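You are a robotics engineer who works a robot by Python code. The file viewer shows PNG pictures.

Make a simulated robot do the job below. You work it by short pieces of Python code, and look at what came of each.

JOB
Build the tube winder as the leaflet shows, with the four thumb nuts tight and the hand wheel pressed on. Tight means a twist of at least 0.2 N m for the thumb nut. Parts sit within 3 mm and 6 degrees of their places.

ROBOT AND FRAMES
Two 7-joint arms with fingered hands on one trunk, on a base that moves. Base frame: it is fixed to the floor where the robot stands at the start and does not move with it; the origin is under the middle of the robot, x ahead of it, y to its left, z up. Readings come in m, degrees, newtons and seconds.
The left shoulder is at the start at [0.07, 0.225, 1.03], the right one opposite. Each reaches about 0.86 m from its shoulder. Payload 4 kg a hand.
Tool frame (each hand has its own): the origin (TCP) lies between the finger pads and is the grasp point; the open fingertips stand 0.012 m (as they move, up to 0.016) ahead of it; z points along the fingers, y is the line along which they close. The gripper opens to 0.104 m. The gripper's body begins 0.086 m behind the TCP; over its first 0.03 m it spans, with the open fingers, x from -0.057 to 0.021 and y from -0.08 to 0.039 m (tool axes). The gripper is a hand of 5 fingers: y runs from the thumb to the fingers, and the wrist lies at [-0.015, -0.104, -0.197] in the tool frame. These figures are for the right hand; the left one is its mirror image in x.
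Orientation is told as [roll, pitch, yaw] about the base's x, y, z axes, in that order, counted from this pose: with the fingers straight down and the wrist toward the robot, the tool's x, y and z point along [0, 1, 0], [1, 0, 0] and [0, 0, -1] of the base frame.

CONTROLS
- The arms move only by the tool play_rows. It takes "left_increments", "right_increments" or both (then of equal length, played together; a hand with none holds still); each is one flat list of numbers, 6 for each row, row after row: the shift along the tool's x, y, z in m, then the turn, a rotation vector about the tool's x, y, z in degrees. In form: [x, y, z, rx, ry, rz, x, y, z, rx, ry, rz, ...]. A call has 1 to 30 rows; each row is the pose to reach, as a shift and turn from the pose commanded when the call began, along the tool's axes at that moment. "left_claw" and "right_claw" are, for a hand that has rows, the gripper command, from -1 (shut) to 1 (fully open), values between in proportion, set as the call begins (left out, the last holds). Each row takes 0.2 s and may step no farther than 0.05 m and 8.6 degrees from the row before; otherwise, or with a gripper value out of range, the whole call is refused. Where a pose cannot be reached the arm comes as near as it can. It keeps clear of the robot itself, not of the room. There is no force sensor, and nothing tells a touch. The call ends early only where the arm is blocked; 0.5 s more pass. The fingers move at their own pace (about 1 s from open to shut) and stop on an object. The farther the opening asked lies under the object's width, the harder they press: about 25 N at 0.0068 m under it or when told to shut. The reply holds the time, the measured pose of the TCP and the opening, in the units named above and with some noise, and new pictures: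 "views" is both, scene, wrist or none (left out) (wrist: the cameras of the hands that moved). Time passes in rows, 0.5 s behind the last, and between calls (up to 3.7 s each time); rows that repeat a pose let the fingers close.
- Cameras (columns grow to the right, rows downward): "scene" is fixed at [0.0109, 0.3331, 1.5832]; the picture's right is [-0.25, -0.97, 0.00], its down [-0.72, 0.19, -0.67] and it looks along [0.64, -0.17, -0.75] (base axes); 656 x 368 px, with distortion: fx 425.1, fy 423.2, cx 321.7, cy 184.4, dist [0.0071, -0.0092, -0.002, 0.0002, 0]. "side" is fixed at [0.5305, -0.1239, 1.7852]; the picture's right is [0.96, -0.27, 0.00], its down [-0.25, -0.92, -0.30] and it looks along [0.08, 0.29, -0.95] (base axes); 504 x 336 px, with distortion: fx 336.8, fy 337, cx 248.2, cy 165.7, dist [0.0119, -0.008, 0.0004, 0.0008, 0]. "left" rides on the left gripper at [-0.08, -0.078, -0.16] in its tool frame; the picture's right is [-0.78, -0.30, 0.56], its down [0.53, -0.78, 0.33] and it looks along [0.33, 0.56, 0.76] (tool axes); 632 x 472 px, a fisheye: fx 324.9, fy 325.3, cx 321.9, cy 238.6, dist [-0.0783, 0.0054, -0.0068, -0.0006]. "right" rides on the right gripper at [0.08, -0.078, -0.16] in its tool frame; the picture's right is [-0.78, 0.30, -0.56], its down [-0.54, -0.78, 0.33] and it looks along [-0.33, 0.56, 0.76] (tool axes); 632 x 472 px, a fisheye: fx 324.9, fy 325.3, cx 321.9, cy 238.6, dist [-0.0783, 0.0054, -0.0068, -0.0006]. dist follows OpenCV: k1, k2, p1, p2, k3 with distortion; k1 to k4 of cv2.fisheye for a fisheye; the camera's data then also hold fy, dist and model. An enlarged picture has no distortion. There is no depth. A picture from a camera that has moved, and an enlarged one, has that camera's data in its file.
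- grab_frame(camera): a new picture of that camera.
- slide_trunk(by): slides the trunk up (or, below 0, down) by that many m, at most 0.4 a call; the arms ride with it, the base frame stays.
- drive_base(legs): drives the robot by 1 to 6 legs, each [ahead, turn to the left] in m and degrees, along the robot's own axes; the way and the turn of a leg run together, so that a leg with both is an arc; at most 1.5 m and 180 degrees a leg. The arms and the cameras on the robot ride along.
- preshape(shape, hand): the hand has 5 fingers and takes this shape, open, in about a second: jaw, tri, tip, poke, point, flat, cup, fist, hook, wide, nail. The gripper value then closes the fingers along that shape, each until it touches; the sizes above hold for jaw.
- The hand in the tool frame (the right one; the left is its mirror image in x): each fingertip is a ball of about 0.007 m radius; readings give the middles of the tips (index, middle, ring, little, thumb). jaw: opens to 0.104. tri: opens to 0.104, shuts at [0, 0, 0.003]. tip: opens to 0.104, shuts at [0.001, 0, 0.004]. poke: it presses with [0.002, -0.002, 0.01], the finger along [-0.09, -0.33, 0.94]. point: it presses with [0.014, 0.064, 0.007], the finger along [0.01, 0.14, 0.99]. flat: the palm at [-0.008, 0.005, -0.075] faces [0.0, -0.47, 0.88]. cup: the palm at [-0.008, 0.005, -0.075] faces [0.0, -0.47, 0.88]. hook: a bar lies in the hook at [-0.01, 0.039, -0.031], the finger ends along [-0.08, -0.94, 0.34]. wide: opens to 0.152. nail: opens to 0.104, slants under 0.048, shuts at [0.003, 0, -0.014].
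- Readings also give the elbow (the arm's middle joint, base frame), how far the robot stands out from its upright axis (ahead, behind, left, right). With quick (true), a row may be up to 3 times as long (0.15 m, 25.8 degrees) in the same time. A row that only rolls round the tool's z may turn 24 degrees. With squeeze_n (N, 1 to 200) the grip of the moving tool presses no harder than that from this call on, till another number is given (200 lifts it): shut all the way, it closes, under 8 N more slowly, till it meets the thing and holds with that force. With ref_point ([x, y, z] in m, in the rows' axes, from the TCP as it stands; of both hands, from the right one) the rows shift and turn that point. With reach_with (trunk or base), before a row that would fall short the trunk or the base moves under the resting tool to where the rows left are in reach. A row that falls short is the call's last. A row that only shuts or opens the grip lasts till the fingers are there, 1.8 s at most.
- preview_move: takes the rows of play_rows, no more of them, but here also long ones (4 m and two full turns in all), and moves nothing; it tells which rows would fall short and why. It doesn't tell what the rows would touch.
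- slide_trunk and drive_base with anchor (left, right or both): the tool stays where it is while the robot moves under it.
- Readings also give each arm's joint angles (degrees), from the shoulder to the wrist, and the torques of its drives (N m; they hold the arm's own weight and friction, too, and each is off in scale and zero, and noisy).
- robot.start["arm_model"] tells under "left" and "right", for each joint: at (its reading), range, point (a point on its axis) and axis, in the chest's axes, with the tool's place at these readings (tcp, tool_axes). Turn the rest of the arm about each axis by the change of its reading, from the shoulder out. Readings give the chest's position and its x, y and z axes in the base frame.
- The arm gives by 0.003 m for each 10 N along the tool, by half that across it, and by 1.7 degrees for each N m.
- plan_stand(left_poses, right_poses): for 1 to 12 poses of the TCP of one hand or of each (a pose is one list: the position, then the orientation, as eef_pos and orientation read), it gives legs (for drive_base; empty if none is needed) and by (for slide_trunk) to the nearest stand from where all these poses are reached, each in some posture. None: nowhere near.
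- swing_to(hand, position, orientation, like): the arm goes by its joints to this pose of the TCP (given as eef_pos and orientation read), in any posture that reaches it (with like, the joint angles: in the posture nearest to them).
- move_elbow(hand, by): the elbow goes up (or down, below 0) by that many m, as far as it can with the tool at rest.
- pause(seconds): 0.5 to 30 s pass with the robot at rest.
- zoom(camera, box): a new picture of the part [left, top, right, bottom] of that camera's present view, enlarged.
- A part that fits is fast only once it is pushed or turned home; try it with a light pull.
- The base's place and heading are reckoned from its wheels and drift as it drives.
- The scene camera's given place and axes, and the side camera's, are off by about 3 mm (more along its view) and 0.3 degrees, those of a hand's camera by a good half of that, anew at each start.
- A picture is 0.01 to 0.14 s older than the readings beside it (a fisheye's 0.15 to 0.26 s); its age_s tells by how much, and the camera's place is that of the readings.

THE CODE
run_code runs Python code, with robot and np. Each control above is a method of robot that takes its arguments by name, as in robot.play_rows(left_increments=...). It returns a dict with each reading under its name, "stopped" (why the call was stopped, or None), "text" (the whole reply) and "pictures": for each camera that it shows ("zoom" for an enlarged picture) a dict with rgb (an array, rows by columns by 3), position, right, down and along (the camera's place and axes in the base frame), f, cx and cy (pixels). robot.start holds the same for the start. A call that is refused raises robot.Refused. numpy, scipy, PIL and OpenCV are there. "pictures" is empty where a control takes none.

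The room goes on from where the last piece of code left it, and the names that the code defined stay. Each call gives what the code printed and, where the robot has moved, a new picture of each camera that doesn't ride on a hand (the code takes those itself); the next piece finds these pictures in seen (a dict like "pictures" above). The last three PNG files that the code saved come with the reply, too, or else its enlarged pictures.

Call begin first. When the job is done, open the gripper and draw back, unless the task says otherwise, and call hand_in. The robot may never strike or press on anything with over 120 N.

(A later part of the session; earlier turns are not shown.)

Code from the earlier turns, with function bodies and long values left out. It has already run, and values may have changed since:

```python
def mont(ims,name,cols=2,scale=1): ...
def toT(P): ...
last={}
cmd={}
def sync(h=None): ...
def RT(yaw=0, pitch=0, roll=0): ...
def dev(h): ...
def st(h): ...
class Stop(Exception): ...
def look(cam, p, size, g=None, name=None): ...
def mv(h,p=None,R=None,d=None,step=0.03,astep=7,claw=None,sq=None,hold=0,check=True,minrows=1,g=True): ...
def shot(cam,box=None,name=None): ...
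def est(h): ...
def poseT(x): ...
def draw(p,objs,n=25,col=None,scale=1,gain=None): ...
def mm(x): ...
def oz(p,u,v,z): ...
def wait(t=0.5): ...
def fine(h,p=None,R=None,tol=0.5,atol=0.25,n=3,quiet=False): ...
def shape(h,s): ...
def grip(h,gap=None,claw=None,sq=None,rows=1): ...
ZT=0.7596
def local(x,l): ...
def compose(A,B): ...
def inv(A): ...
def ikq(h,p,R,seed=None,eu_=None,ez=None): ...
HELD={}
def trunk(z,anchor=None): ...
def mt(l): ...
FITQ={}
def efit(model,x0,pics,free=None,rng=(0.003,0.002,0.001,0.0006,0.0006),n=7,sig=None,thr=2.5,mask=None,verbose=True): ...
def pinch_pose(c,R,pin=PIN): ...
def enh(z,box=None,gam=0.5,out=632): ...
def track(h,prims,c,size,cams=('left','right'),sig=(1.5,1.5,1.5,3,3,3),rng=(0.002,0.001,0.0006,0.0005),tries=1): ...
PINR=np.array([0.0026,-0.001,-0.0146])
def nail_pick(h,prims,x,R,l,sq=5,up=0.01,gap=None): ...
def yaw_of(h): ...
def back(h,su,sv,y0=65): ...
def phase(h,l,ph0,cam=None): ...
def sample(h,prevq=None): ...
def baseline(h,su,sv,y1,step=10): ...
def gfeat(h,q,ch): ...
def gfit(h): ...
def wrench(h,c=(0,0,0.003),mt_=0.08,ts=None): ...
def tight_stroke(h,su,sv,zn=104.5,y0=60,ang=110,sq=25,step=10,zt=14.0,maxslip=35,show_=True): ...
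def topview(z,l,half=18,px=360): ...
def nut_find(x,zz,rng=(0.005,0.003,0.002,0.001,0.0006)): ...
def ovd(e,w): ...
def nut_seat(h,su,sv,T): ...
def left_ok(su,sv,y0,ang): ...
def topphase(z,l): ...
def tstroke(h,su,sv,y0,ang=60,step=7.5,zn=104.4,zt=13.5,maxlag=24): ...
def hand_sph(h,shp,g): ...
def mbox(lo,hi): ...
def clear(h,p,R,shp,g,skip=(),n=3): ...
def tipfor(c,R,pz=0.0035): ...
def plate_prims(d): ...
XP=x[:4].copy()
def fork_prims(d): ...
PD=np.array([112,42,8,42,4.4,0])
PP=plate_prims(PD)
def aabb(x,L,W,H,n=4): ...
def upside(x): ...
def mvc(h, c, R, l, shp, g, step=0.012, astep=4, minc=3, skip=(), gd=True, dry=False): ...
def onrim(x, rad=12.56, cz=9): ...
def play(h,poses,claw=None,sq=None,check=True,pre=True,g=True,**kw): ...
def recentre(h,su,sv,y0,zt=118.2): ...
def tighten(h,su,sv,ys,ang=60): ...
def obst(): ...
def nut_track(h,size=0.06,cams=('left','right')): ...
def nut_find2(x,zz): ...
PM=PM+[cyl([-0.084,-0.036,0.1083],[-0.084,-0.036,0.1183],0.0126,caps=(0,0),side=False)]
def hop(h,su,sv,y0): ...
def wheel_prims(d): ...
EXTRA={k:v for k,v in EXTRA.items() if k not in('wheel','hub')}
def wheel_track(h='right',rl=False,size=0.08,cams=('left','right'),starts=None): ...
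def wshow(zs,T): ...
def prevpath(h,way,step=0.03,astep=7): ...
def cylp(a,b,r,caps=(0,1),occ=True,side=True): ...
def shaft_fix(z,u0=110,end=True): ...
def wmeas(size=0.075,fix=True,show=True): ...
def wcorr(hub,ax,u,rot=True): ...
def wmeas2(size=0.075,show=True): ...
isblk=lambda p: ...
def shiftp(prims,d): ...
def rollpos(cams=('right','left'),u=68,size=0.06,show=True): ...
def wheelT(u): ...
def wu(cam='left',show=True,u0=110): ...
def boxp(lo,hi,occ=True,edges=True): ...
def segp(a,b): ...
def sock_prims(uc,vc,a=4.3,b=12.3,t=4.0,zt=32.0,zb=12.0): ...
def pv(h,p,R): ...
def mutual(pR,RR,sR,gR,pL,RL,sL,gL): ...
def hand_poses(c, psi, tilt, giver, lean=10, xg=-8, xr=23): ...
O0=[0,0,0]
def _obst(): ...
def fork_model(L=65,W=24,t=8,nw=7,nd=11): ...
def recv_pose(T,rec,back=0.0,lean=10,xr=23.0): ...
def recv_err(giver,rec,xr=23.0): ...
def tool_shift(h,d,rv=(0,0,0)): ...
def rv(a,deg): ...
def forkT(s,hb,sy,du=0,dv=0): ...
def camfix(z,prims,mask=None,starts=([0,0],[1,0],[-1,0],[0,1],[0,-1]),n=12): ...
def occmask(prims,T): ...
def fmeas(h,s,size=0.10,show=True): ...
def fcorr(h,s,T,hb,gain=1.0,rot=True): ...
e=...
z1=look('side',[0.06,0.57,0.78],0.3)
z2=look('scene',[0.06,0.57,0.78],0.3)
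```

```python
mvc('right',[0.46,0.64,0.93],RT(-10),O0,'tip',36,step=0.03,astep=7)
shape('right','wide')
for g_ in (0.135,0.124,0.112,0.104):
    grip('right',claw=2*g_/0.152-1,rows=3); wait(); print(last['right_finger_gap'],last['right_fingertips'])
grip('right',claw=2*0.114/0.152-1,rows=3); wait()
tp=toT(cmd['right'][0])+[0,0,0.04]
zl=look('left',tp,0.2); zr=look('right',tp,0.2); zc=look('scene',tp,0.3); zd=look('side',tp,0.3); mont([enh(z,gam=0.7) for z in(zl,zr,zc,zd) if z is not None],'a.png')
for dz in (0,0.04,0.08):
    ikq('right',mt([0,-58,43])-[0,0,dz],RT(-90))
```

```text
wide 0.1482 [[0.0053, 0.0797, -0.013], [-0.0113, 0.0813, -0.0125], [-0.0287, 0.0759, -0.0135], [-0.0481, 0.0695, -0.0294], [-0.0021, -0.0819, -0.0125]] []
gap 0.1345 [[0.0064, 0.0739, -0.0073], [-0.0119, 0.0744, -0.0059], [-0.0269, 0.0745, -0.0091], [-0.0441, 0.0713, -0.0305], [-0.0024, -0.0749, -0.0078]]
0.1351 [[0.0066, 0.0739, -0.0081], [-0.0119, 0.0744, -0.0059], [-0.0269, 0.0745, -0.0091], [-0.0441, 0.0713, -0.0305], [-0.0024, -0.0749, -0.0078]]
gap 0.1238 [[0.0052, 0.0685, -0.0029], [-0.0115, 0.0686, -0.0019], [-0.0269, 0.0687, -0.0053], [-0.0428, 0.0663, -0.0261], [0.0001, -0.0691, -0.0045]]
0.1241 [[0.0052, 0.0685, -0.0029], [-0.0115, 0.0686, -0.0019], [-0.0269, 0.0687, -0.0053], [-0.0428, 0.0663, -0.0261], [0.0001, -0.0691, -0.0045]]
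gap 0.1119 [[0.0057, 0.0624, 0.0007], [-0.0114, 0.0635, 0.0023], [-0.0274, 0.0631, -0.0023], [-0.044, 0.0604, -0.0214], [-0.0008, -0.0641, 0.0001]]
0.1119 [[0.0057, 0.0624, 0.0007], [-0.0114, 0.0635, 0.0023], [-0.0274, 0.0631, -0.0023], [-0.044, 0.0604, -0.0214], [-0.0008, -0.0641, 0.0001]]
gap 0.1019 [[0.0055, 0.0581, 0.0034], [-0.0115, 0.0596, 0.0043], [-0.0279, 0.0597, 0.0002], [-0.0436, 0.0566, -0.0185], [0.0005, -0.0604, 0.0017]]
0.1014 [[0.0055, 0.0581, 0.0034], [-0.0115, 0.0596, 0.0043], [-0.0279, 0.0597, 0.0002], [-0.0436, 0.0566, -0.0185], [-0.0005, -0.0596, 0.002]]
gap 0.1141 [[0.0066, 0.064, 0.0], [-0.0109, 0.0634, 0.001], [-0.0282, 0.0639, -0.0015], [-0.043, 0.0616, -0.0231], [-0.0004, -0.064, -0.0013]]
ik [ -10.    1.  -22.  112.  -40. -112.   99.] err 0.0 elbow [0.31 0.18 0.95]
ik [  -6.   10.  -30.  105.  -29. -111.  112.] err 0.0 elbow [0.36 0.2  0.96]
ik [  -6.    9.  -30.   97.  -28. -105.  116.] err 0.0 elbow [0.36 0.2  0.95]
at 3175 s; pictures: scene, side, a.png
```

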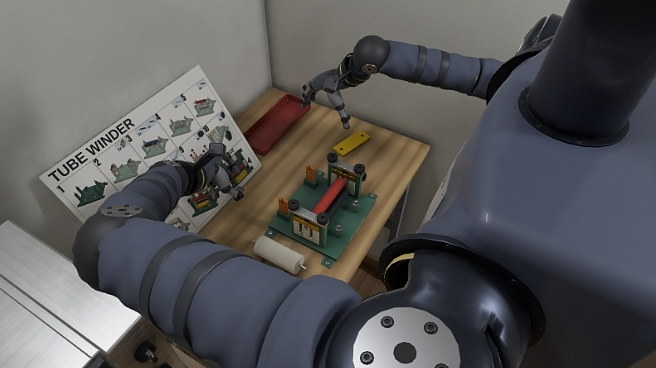

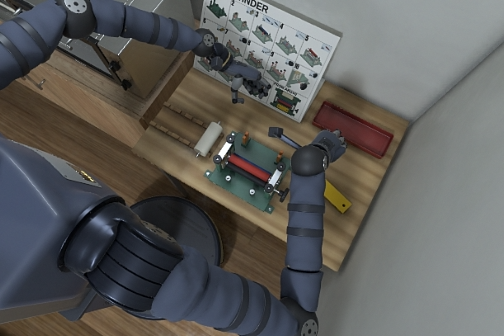

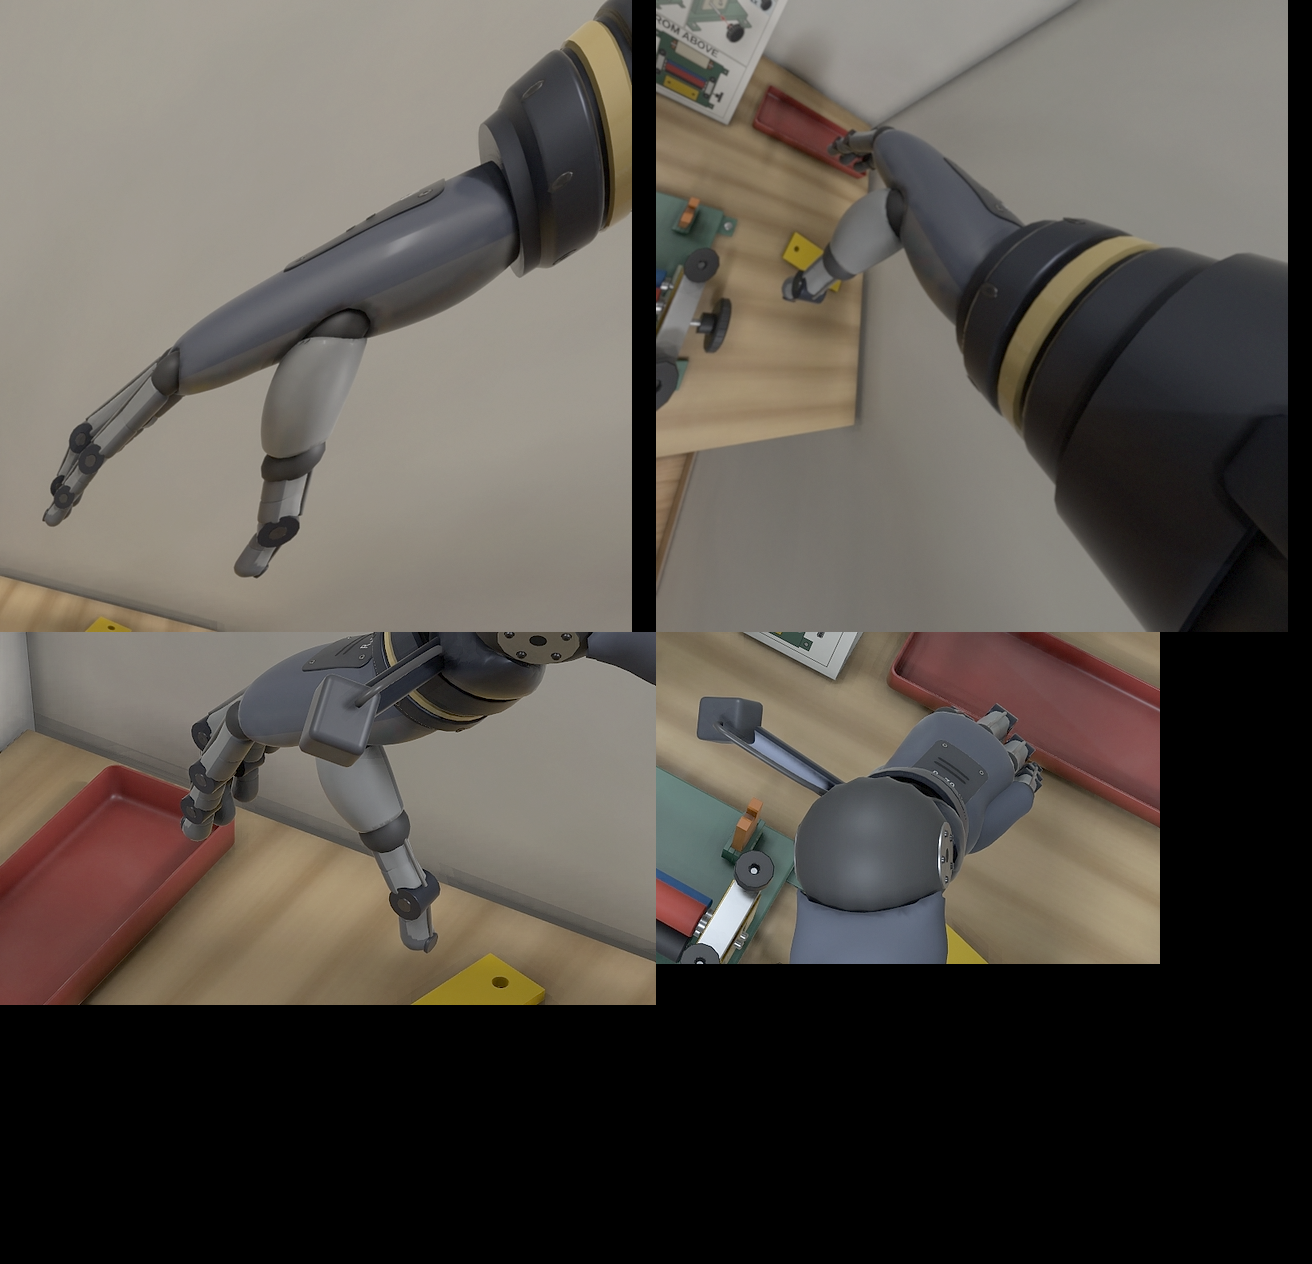

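```python
_hs0=hand_sph
def hand_sph(h,shp,g):
    if shp!='wide': return _hs0(h,shp,g)
    a=g/2+7; z0=1-(g-112)*0.33; S=[]
    def chain(pts,n=3):
        for p_,q_ in zip(pts[:-1],pts[1:]):
            for t in np.linspace(0,1,n): S.append(np.array(p_)*(1-t)+np.array(q_)*t)
    for x in(6,-11,-27.5): chain([(x,a,z0,8),(x,a-1,-16,9),(x,a-7,-38,10),(x*0.8+3,27,-80,13)])
    chain([(-44,a-3,-21,8),(-44,a-12,-45,9),(-42,25,-82,12)]); chain([(0,-a,z0,8),(0,-a-4,-19,11),(0,-58,-50,14),(0,-50,-85,21)])
    for x in(-40,-18,4):
        for y,z in((20,-92),(-10,-105),(-40,-118),(-62,-128)): S.append(np.array([x,y,z,19.]))
    chain([(-15,-62,-135,36),(-15,-85,-168,40),(-15,-104,-197,45)]); chain([(20,-85,-168,12),(80,-78,-160,12)]); S.append(np.array([80,-78,-160,26.]))
    S=np.array(S,float)/1000
    if h=='left': S[:,0]*=-1
    return S
pts=[oz(z1,u,v,ZT+0.016) for u,v in[(75,133),(135,166),(198,201),(258,236),(152,29),(210,62),(272,96),(333,129)]]; print(np.round(pts,3))
trunk(1.34); sync()
pf=mt([0,-57.5,47.8])+[0,0,0.0015]; print(clear('right',pf,RT(-90),'wide',112),clear('right',pf,RT(-90),'wide',120))
print(prevpath('right',[((0.40,0.58,0.97),RT(-20)),((0.33,0.50,0.93),RT(-60)),((0.309,0.487,0.88),RT(-90)),(pf,RT(-90))]))
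for p_,R_ in(((0.04,0.57,0.775),RT(90)),((0.04,0.57,0.782),RT(0)),((0.569,0.615,0.754),RT(-16))): print(pv('right',p_,R_)); ikq('right',np.array(p_),R_)
```

```text
[[-0.044  0.536  0.776]
 [-0.001  0.536  0.776]
 [ 0.043  0.536  0.776]
 [ 0.086  0.536  0.776]
 [-0.044  0.616  0.776]
 [-0.001  0.615  0.776]
 [ 0.044  0.615  0.776]
 [ 0.087  0.615  0.776]]
trunk 1.3399 [] None
[(2, 'sideL', (0, -67, -19)), (3, 'nut-84,-36', (0, -54, -67)), (4, 'sideR', (6, 62, -16))] [(1, 'sideL', (0, -71, -19)), (1, 'sideR', (6, 66, -16)), (3, 'nut-84,-36', (0, -54, -67))]
(17, 'every row is in reach', [])
every row is in reach
ik [ 22.   7. -50.  71.  53. -58. -59.] err 0.0 elbow [0.34 0.36 1.04]
every row is in reach
ik [  8.  -0. -55.  83. -25. -66.  60.] err 0.0 elbow [0.3  0.28 1.01]
every row is in reach
ik [  0.  43. -19.  72.  28. -30.  29.] err 0.0 elbow [0.54 0.24 1.1 ]
at 3177 s; pictures: scene, side
```

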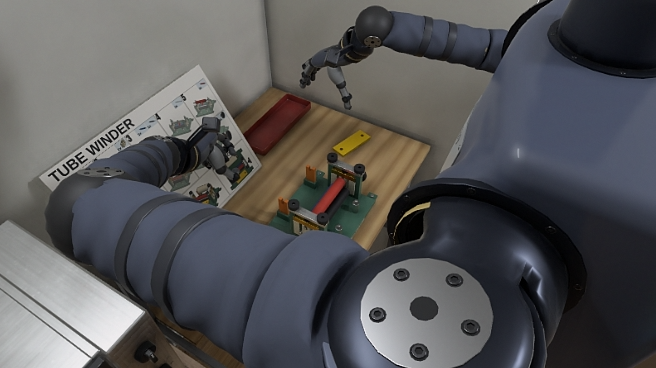

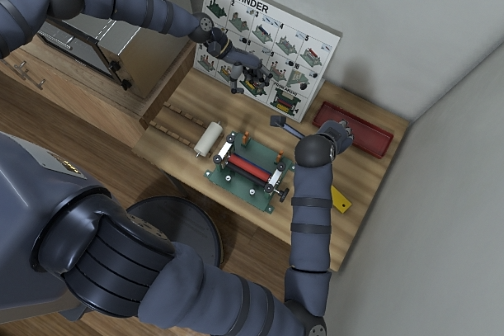

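```python
mvc('right',[0.40,0.58,0.97],RT(-20),O0,'wide',114,step=0.03,astep=7)
mvc('right',[0.33,0.50,0.93],RT(-60),O0,'wide',114,step=0.03,astep=7)
mvc('right',[0.309,0.478,0.885],RT(-90),O0,'wide',114,step=0.03,astep=7); fine('right')
pf=mt([0,-60,47.8])+[0,0,0.0015]
mvc('right',pf+[0,-0.003,0.012],RT(-90),O0,'wide',114,step=0.01,minc=2); fine('right',n=2); print(st('right'))
tp=mt([0,-54,50]); g=shot('right'); za=look('right',mt([-62,-54,60]),0.07,g); zb=look('right',mt([62,-54,55]),0.08,g); zl=look('left',tp,0.25); zd=look('side',tp,0.25)
mont([g]+[enh(z,gam=0.7) for z in(za,zb,zl,zd) if z is not None],'a.png')
```

```text
fine r [0.309 0.478 0.885] [-0.4  0.1 -0.5] [0.02 0.1  0.14]
fine r [0.3094 0.4814 0.8213] [0.2 0.5 0.8] [-0.01  0.16 -0.31]
r T=[0.3091 0.4817 0.8229] o=[  0.    0.1 -90.4] dev=[-0.4  0.2  1.6] [ 0.   0.1 -0.4] gap=0.1141 q=[-11.6, -0.4, -20.3, 105.5, -40.4, -104.7, 102.0] elb=[0.3  0.17 1.02]
at 3192 s; pictures: scene, side, a.png
```

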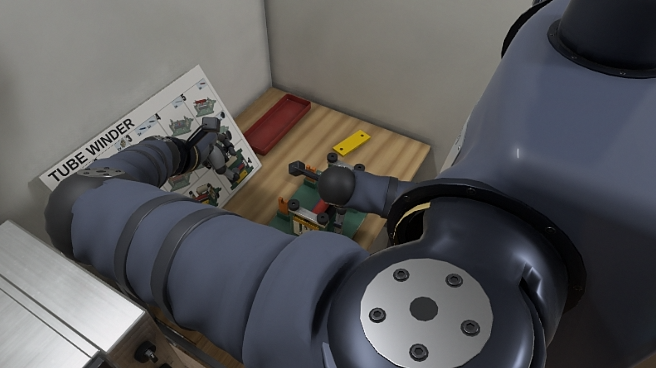

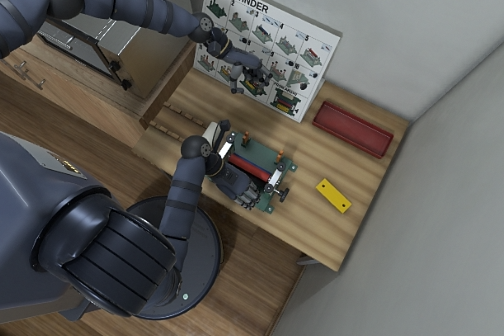

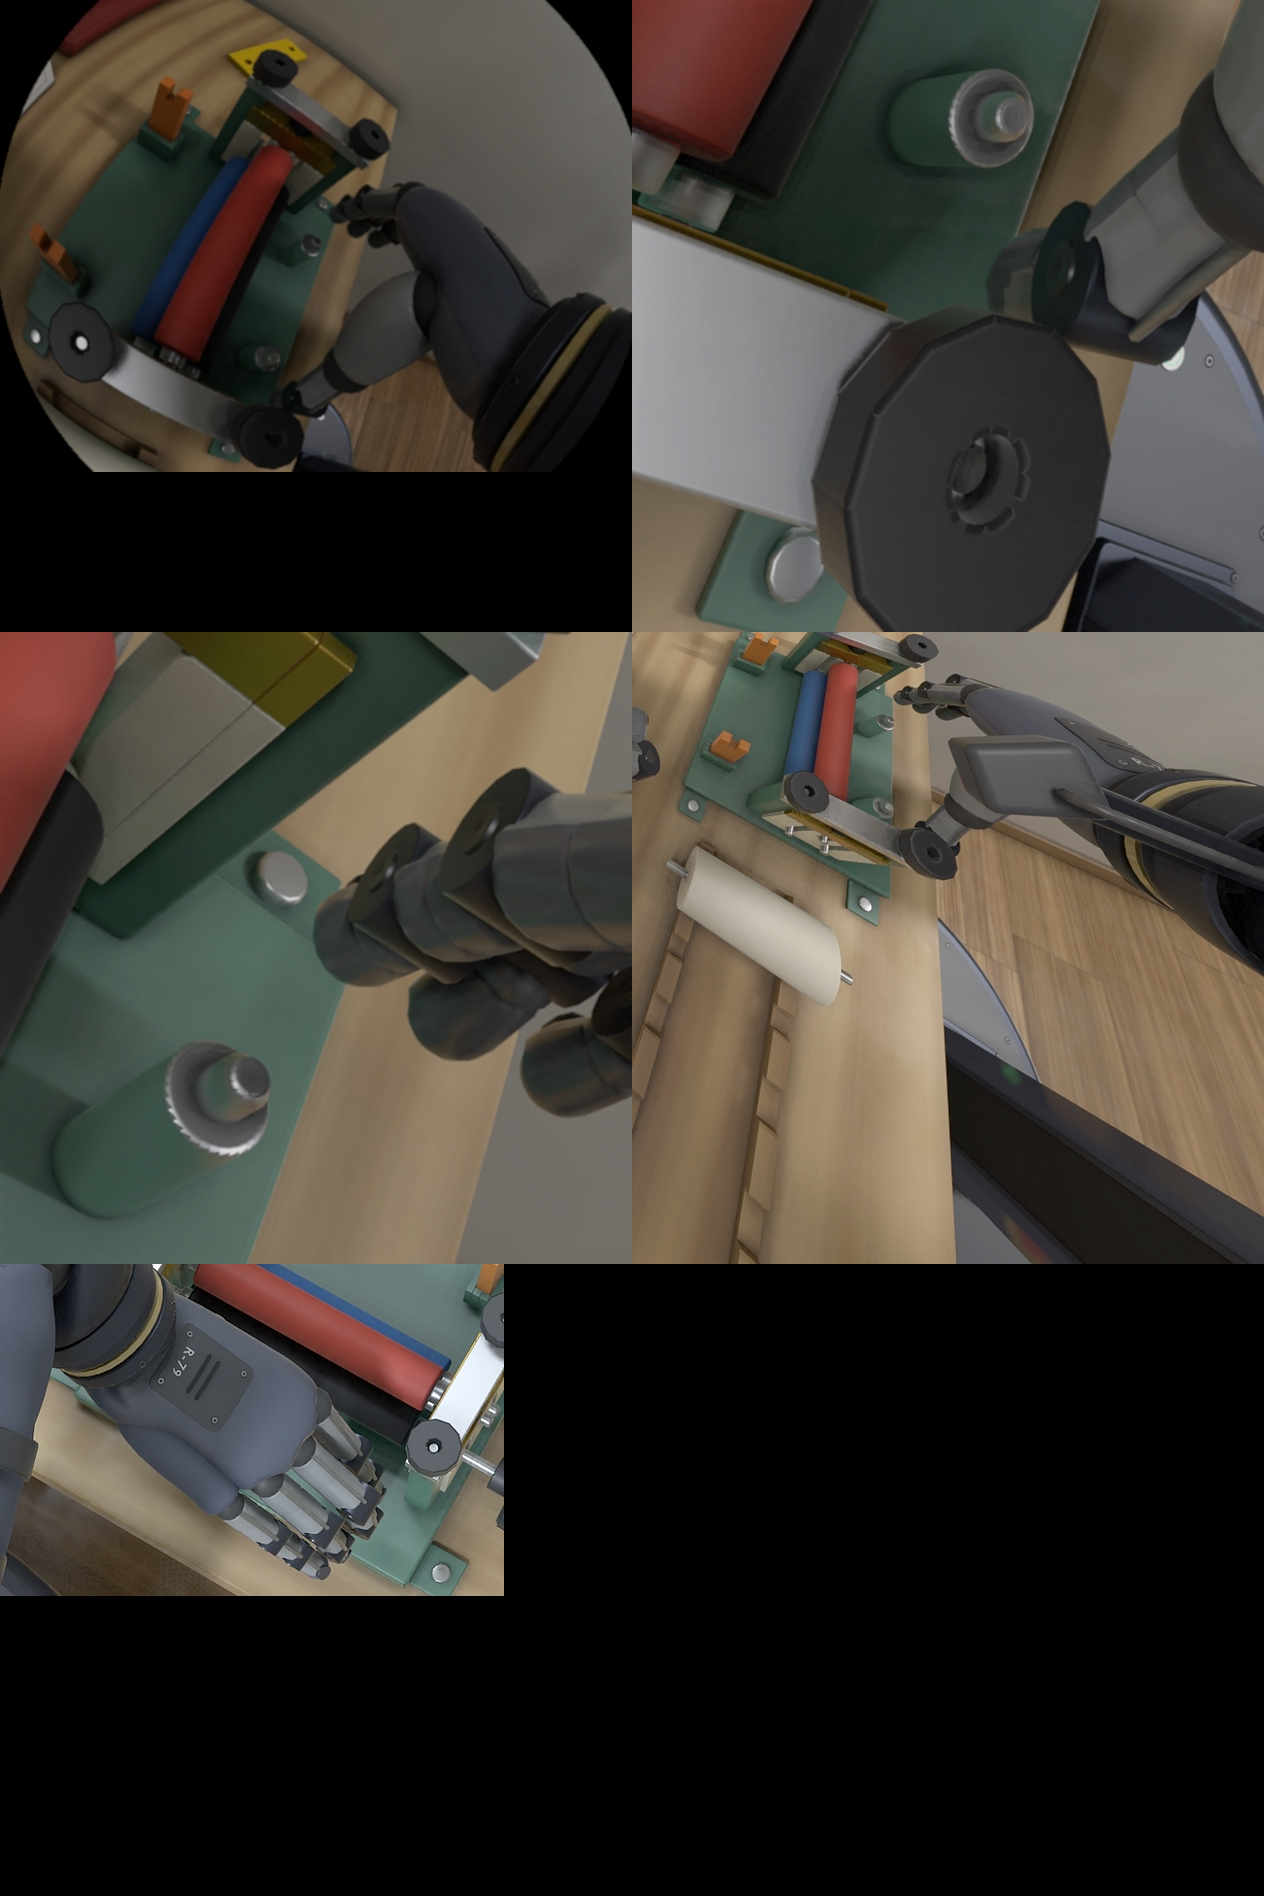

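```python
mvc('right',[0.309,0.478,0.90],RT(-90),O0,'wide',114,step=0.02,minc=2)
mvc('right',[0.34,0.50,0.94],RT(-60),O0,'wide',114,step=0.03,astep=7)
mvc('right',[0.52,0.58,0.92],RT(-20),O0,'wide',114,step=0.03,astep=7)
shape('right','nail'); grip('right',gap=0.052,rows=3); wait(); print(last['right_fingertips']); grip('right',gap=0.048,rows=3); wait(); print(last['right_fingertips'])
mvc('right',[0.565,0.612,0.81],RT(-16.2),O0,'nail',48,step=0.025,astep=7); fine('right'); print(st('right'))
z=look('right',[0.569,0.615,ZT+0.004],0.16)
XP=efit(lambda x,p:(PP,poseT(mm(x))),XP,[z],free=[0,1,3],n=12); mont([draw(z,[(PP,poseT(mm(XP)))])],'a.png'); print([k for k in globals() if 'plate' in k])
```

```text
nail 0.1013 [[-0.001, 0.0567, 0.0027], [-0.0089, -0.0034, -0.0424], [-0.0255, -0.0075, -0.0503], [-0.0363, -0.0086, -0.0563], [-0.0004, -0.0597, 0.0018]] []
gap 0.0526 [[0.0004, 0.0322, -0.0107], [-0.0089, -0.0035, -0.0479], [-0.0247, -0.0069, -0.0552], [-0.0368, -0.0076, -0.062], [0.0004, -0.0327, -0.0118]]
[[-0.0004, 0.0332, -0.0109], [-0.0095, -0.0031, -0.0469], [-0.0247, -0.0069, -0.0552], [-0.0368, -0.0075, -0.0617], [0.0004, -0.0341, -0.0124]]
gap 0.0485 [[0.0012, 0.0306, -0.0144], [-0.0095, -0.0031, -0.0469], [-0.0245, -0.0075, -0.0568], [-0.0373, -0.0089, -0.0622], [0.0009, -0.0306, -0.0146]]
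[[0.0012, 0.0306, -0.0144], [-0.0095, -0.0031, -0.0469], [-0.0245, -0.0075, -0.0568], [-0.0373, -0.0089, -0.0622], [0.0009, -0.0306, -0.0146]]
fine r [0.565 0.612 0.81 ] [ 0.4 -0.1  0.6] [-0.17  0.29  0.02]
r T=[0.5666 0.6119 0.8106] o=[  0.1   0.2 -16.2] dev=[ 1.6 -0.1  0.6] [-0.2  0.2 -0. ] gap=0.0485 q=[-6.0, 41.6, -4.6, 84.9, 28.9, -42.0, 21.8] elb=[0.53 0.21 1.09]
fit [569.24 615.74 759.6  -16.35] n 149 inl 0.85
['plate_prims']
at 3208 s; pictures: scene, side, a.png
```

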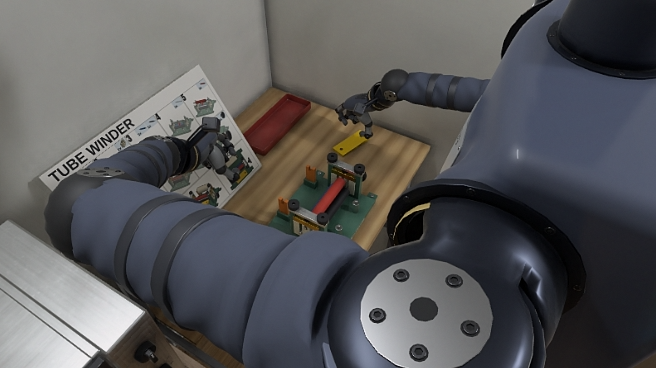

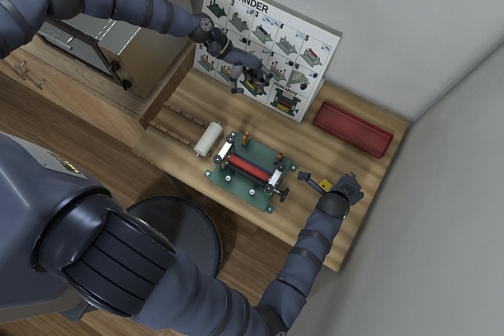

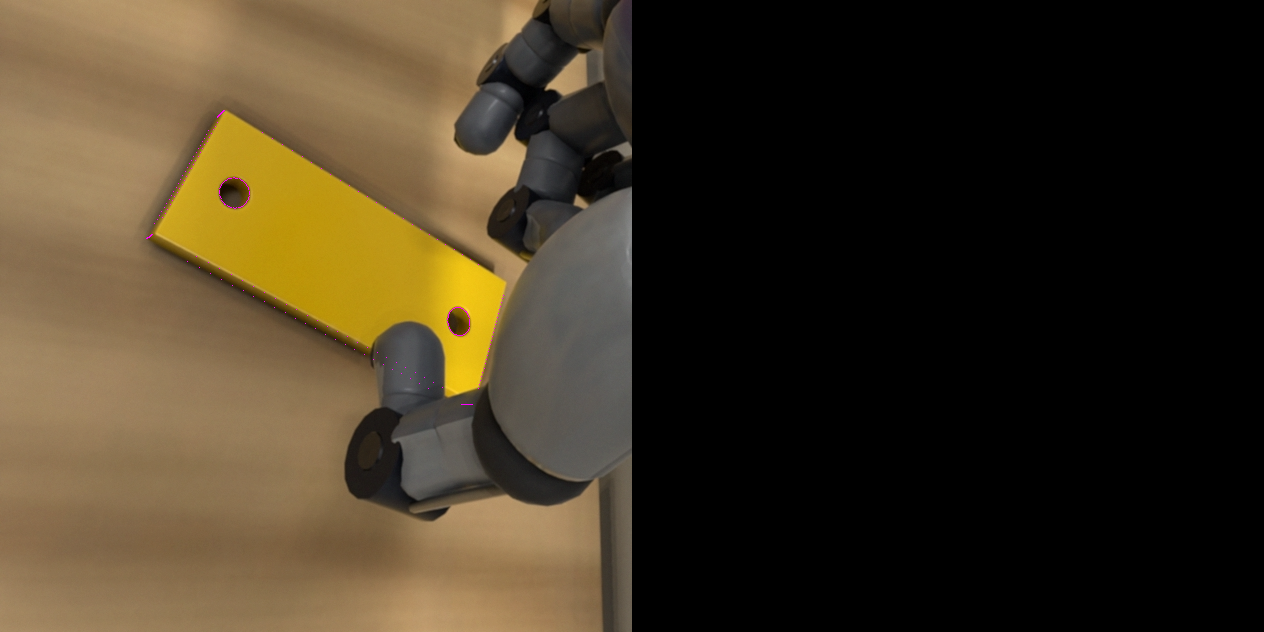

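```python
for k in range(4): EXTRA.pop(f'plate{k}')
PINR0=PINR.copy(); PINR=np.array([0.0016,-0.0003,-0.0146])
R=RT(XP[3]); p=pinch_pose(local(XP,(0,0,8.6)),R,PINR)
mv('right',p=p+[0,0,0.018],R=R,step=0.012); fine('right',p+[0,0,0.018],R)
z=look('right',[0.569,0.615,ZT+0.004],0.14); XP=efit(lambda x,p:(PP,poseT(mm(x))),XP,[z],free=[0,1,3],n=12)
nail_pick('right',PP,XP,RT(XP[3]),(0,0,8.6),sq=7,up=0.008); print(last['right_finger_gap'],last['right_fingertips'])
T,zs=track('right',PP,(0,0,4),0.14,cams=('right',)); wait(2.0)
T,zs=track('right',PP,(0,0,4),0.14,cams=('right',)); zs.append(look('side',toT(T[0]),0.2)); mont([draw(z,[(PP,T)]) for z in zs],'a.png')
```

```text
fine r [0.5709 0.6156 0.7716] [ 0.7 -0.4  0.2] [-0.24  0.38  0.14]
fit [569.15 615.06 759.6  -16.63] n 96 inl 0.89
fine r [0.5708 0.6149 0.7696] [0.  0.2 0.4] [-0.24  0.38 -0.04]
down [-0.4  0.2  0.9]
down [-0.9 -0.1  0.2]
gap 0.0369 [[0.0015, 0.0258, -0.0144], [-0.0097, -0.003, -0.0527], [-0.0256, -0.0071, -0.061], [-0.0354, -0.0073, -0.0673], [0.0009, -0.0271, -0.0148]]
0.0367 [[0.0015, 0.0258, -0.0144], [-0.009, -0.0021, -0.0589], [-0.0244, -0.0043, -0.0661], [-0.037, -0.0044, -0.0704], [0.0018, -0.0269, -0.015]]
[ 1.2  0.  -5.6] (array([569.5, 614.6, 765.9]), array([  0.31,  -1.28, -16.81])) {'n': 100, 'f': 0.97} 0.0367
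[ 1.2 -0.  -5.8] (array([568.6, 614.3, 766.5]), array([  0.31,  -1.4 , -16.74])) {'n': 99, 'f': 0.96} 0.0367
at 3221 s; pictures: scene, side, a.png
```

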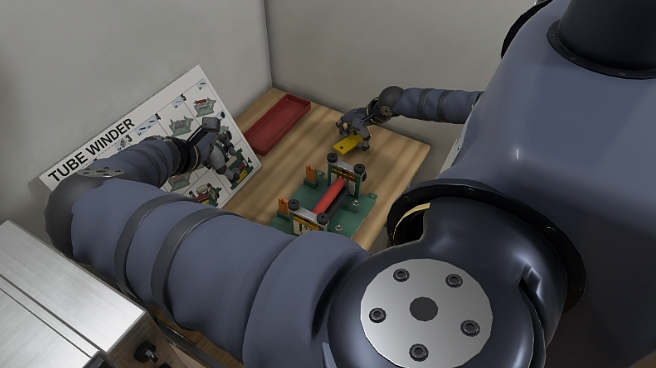

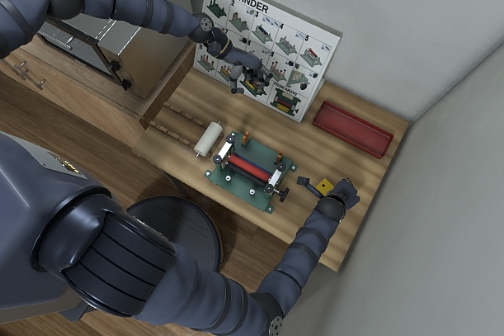

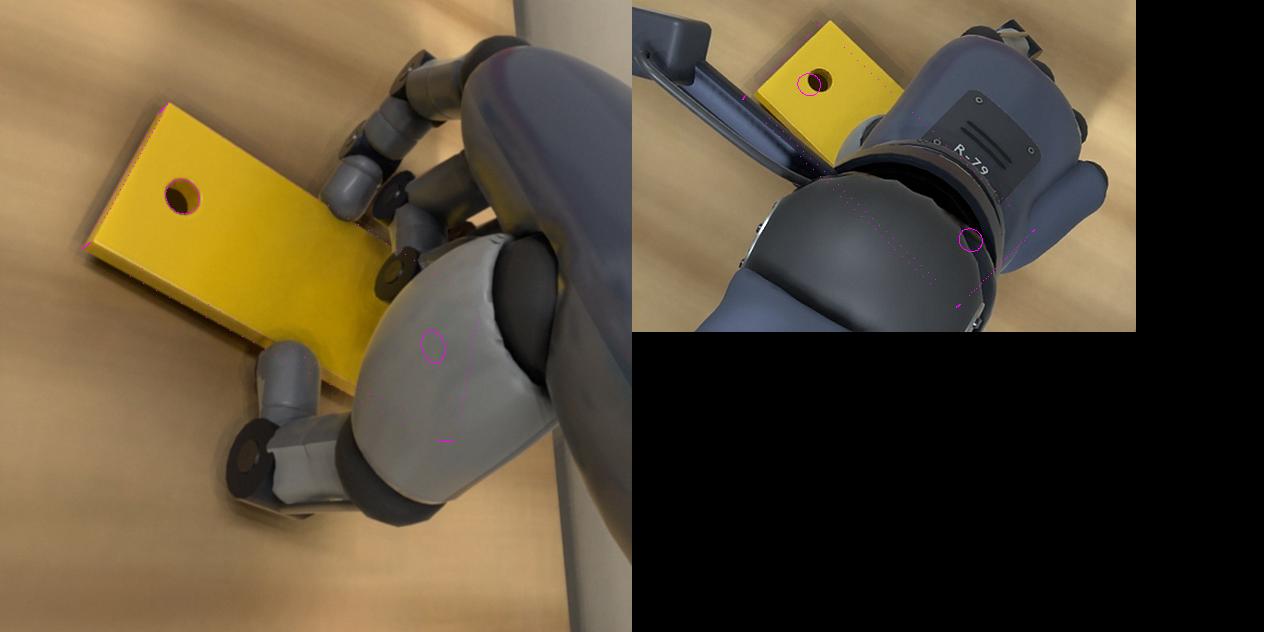

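```python
print(prevpath('left',[((0.16,0.72,1.06),RT(-45,0,-10))]))
za=look('left',[0.03,0.575,0.776],0.16)
mvc('left',[0.16,0.72,1.06],RT(-45,0,-10),O0,'nail',42,step=0.045,astep=8); wait()
zb=look('left',[0.03,0.575,0.776],0.16); zc=look('side',[0.03,0.575,0.776],0.2)
mont([enh(z,gam=0.7) for z in(za,zb,zc) if z is not None],'a.png'); print(za is None, zb is None, last['right_finger_gap'])
```

```text
(5, 'every row is in reach', [])
True False 0.0367
at 3224 s; pictures: scene, side, a.png
```

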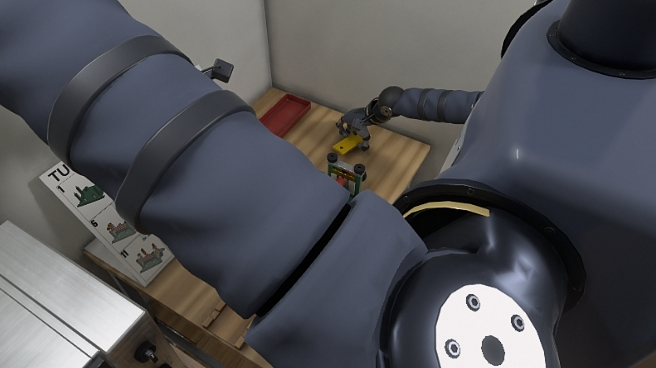

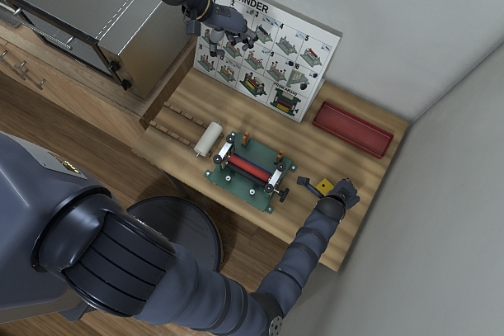

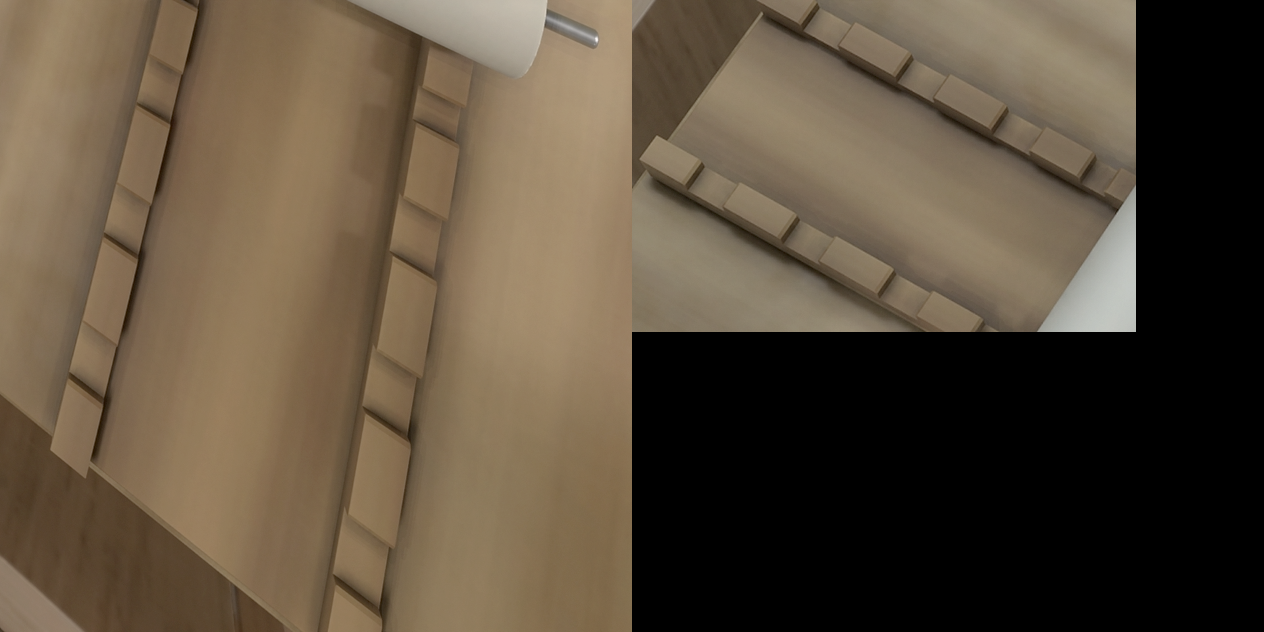

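```python
for q in ([(393,256),(436,283),(420,378),(376,347)],[(366,407),(410,440),(391,547),(346,512)],[(137,103),(170,123),(151,204),(117,184)],[(104,233),(137,259),(117,348),(82,320)]):
    print(np.round([oz(zb,u,v,ZT+0.016)[:2]*1000 for u,v in q],1).tolist())
H=HELD['right']; lp=H[0]+H[1]@[0,0,0.0]
def chk(): 
    g_=last['right_finger_gap']; print(g_,end=' ')
    if g_<0.033: raise Stop('gap')
mvc('right',[0.56,0.63,0.785],RT(-14),lp,'nail',40,step=0.006); chk()
mvc('right',[0.50,0.705,0.788],RT(0),lp,'nail',40,step=0.015); chk()
mvc('right',[0.16,0.715,0.79],RT(15),lp,'nail',40,step=0.016); chk()
mvc('right',[0.05,0.69,0.80],RT(60),lp,'nail',40,step=0.014,astep=5); chk()
mvc('right',[0.023,0.62,0.80],RT(90),lp,'nail',40,step=0.014,astep=5); chk()
mvc('right',[0.023,0.574,0.79],RT(90),lp,'nail',40,step=0.012); chk(); wait()
T,zs=track('right',PP,(0,0,4),0.16); mont([draw(z,[(PP,T)]) for z in zs],'a.png'); print(st('right'))
```

```text
[[54.3, 537.7], [53.9, 526.2], [27.0, 526.3], [27.7, 537.9]]
[[11.0, 537.8], [10.2, 526.2], [-17.9, 526.5], [-17.4, 538.1]]
[[54.8, 617.6], [54.6, 606.0], [27.4, 605.8], [26.8, 617.5]]
[[10.3, 617.6], [9.3, 606.0], [-18.4, 605.6], [-17.8, 617.6]]
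0.0367 0.0363 0.0 Traceback (most recent call last):
  File "code320", line 9, in <module>
    mvc('right',[0.16,0.715,0.79],RT(15),lp,'nail',40,step=0.016); chk()
                                                                   ~~~^^
  File "code320", line 6, in chk
    if g_<0.033: raise Stop('gap')
                 ^^^^^^^^^^^^^^^^^
Stop: gap
at 3234 s; pictures: scene, side
```

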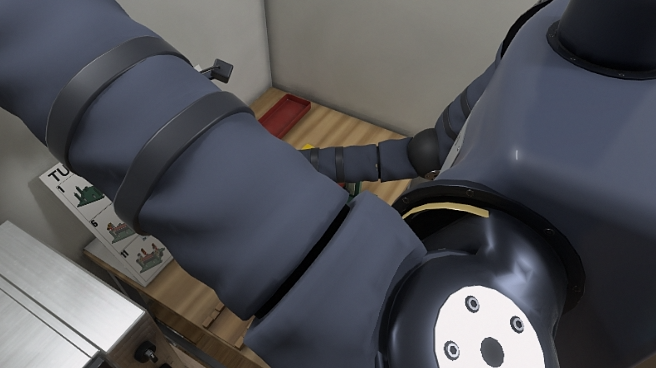

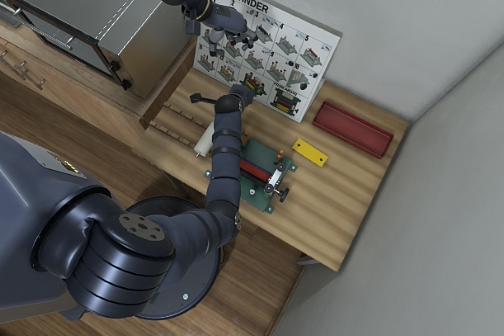

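```python
grip('right',gap=0.049,rows=2)
mvc('right',[0.30,0.715,0.84],RT(5),O0,'nail',49,step=0.03); mvc('right',[0.43,0.705,0.82],RT(0),O0,'nail',49,step=0.03); wait()
g=shot('right'); z=look('right',[0.43,0.705,ZT+0.004],0.18,g); zl=look('left',[0.36,0.66,0.79],0.25); zd=look('side',[0.36,0.64,0.79],0.3)
mont([g]+[enh(q,gam=0.7) for q in(z,zl,zd)],'a.png')
print(pv('right',[0.03,0.70,0.754],RT(90)),pv('right',[0.025,0.572,0.77],RT(90)))
```

```text
gap 0.0491 [[0.0004, 0.0326, -0.013], [-0.0089, -0.004, -0.0474], [-0.025, -0.0065, -0.0556], [-0.0369, -0.0082, -0.0618], [0.0014, -0.0322, -0.0139]]
right hand would fall short: row 1 (row 1: the arm is stretched; short by 0.02 m and 4.0 degrees; the last pose is in reach with the trunk moved by -0.05 m; with reach_wi every row is in reach
at 3239 s; pictures: scene, side, a.png
```

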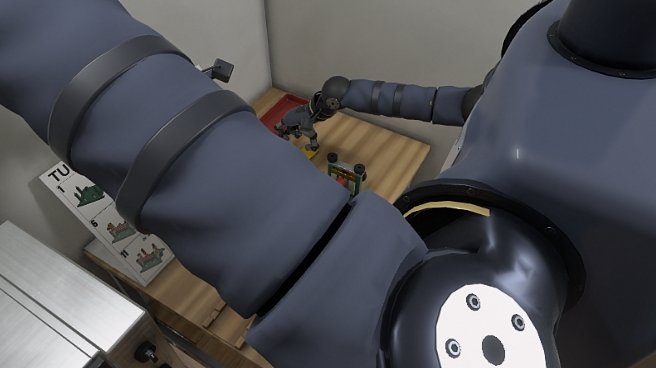

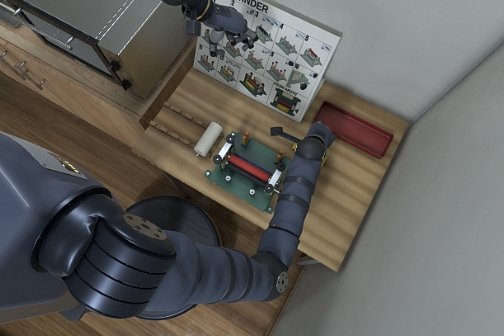

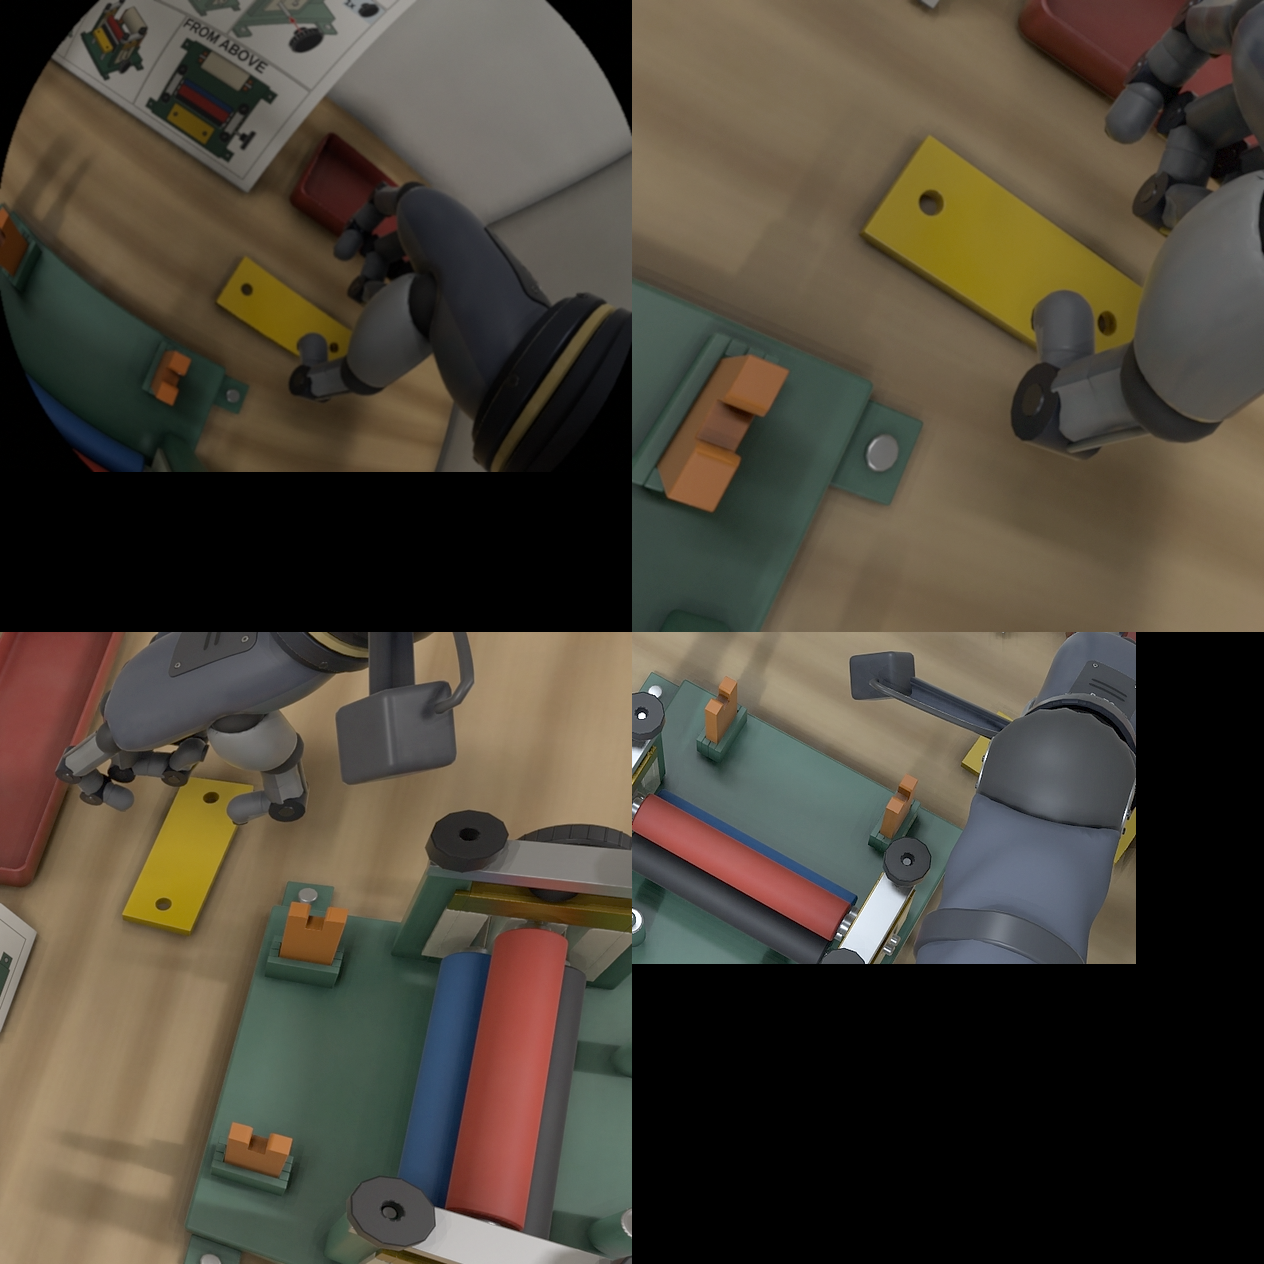

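```python
def plate_fit(x0,size=0.15,cam='right'):
    wait(); z=look(cam,np.array(x0[:3])/1000+[0,0,0.004],size); best=None
    for d in ([0,0,0],[3,0,0],[-3,0,0],[0,3,0],[0,-3,0],[0,0,3],[0,0,-3]):
        x=efit(lambda x,p:(PP,poseT(mm(x))),np.array(x0,float)+[d[0],d[1],0,d[2]],[z],free=[0,1,3],n=12,verbose=False)
        if best is None or FITQ['n']>best[0]: best=(FITQ['n'],x)
    print('plate',best[0],np.round(best[1],1)); mont([draw(z,[(PP,poseT(mm(best[1])))])],'a.png'); return best[1]
a_,b_=oz(z,931,202,ZT+0.008),oz(z,1106,323,ZT+0.008); XP=np.r_[(a_+b_)[:2]*500,ZT*1000,np.degrees(np.arctan2(*(b_-a_)[[1,0]]))]; print(XP)
mv('left',d=[0,0,0.05]); mv('right',d=[0,0,0.05]); trunk(1.28); sync()
p=pinch_pose(local(XP,(0,0,8.6)),RT(XP[3]),PINR); mvc('right',p+[0,0,0.03],RT(XP[3]),O0,'nail',49,step=0.02); fine('right')
XP=plate_fit(XP); print(clear('right',p,RT(XP[3]),'nail',49))
nail_pick('right',PP,XP,RT(XP[3]),(0,0,8.6),sq=6,up=0.004); chk()
H=HELD['right']; lp=H[0].copy(); print(np.round(lp*1000,1))
mvc('right',[0.40,0.715,ZT+0.004],RT(0),lp,'nail',40,step=0.012); chk()
mvc('right',[0.15,0.718,ZT+0.004],RT(10),lp,'nail',40,step=0.018); chk()
mv('right',d=[0,0,-0.004],step=0.003); grip('right',gap=0.049,rows=2); mv('right',d=[0,0,0.025],step=0.008)
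XP=plate_fit([150,718,ZT*1000,10])
```

```text
[441.8332 704.3847 759.6     -5.5499]
trunk 1.2805 [] None
fine r [0.4435 0.7045 0.7836] [ 0.2 -0.6  0.6] [ 0.01 -0.29  0.2 ]
plate 104 [441.8 704.5 759.6  -5.4]
[(6, 'table', (-10, 22, -22)), (13, 'tray', (7, 57, -42)), (14, 'mplate', (2, -47, -22))]
fine r [0.4434 0.7046 0.7696] [0.6 0.1 0.5] [-0.25  0.1   0.05]
down [ 0.9 -1.1  0.7]
gap 0.0367 [[0.002, 0.0245, -0.0137], [-0.009, -0.0039, -0.0524], [-0.0257, -0.0071, -0.0609], [-0.0357, -0.0071, -0.066], [0.0028, -0.027, -0.015]]
0.0366 [ 2.6  0.7 -5.3]
0.0366 0.0364 gap 0.0487 [[0.0006, 0.0324, -0.0124], [-0.0101, -0.004, -0.0482], [-0.0237, -0.007, -0.0584], [-0.0366, -0.0082, -0.0623], [0.0005, -0.034, -0.0137]]
plate 88 [151.3 716.6 759.6  10.1]
at 3262 s; pictures: scene, side, a.png
```

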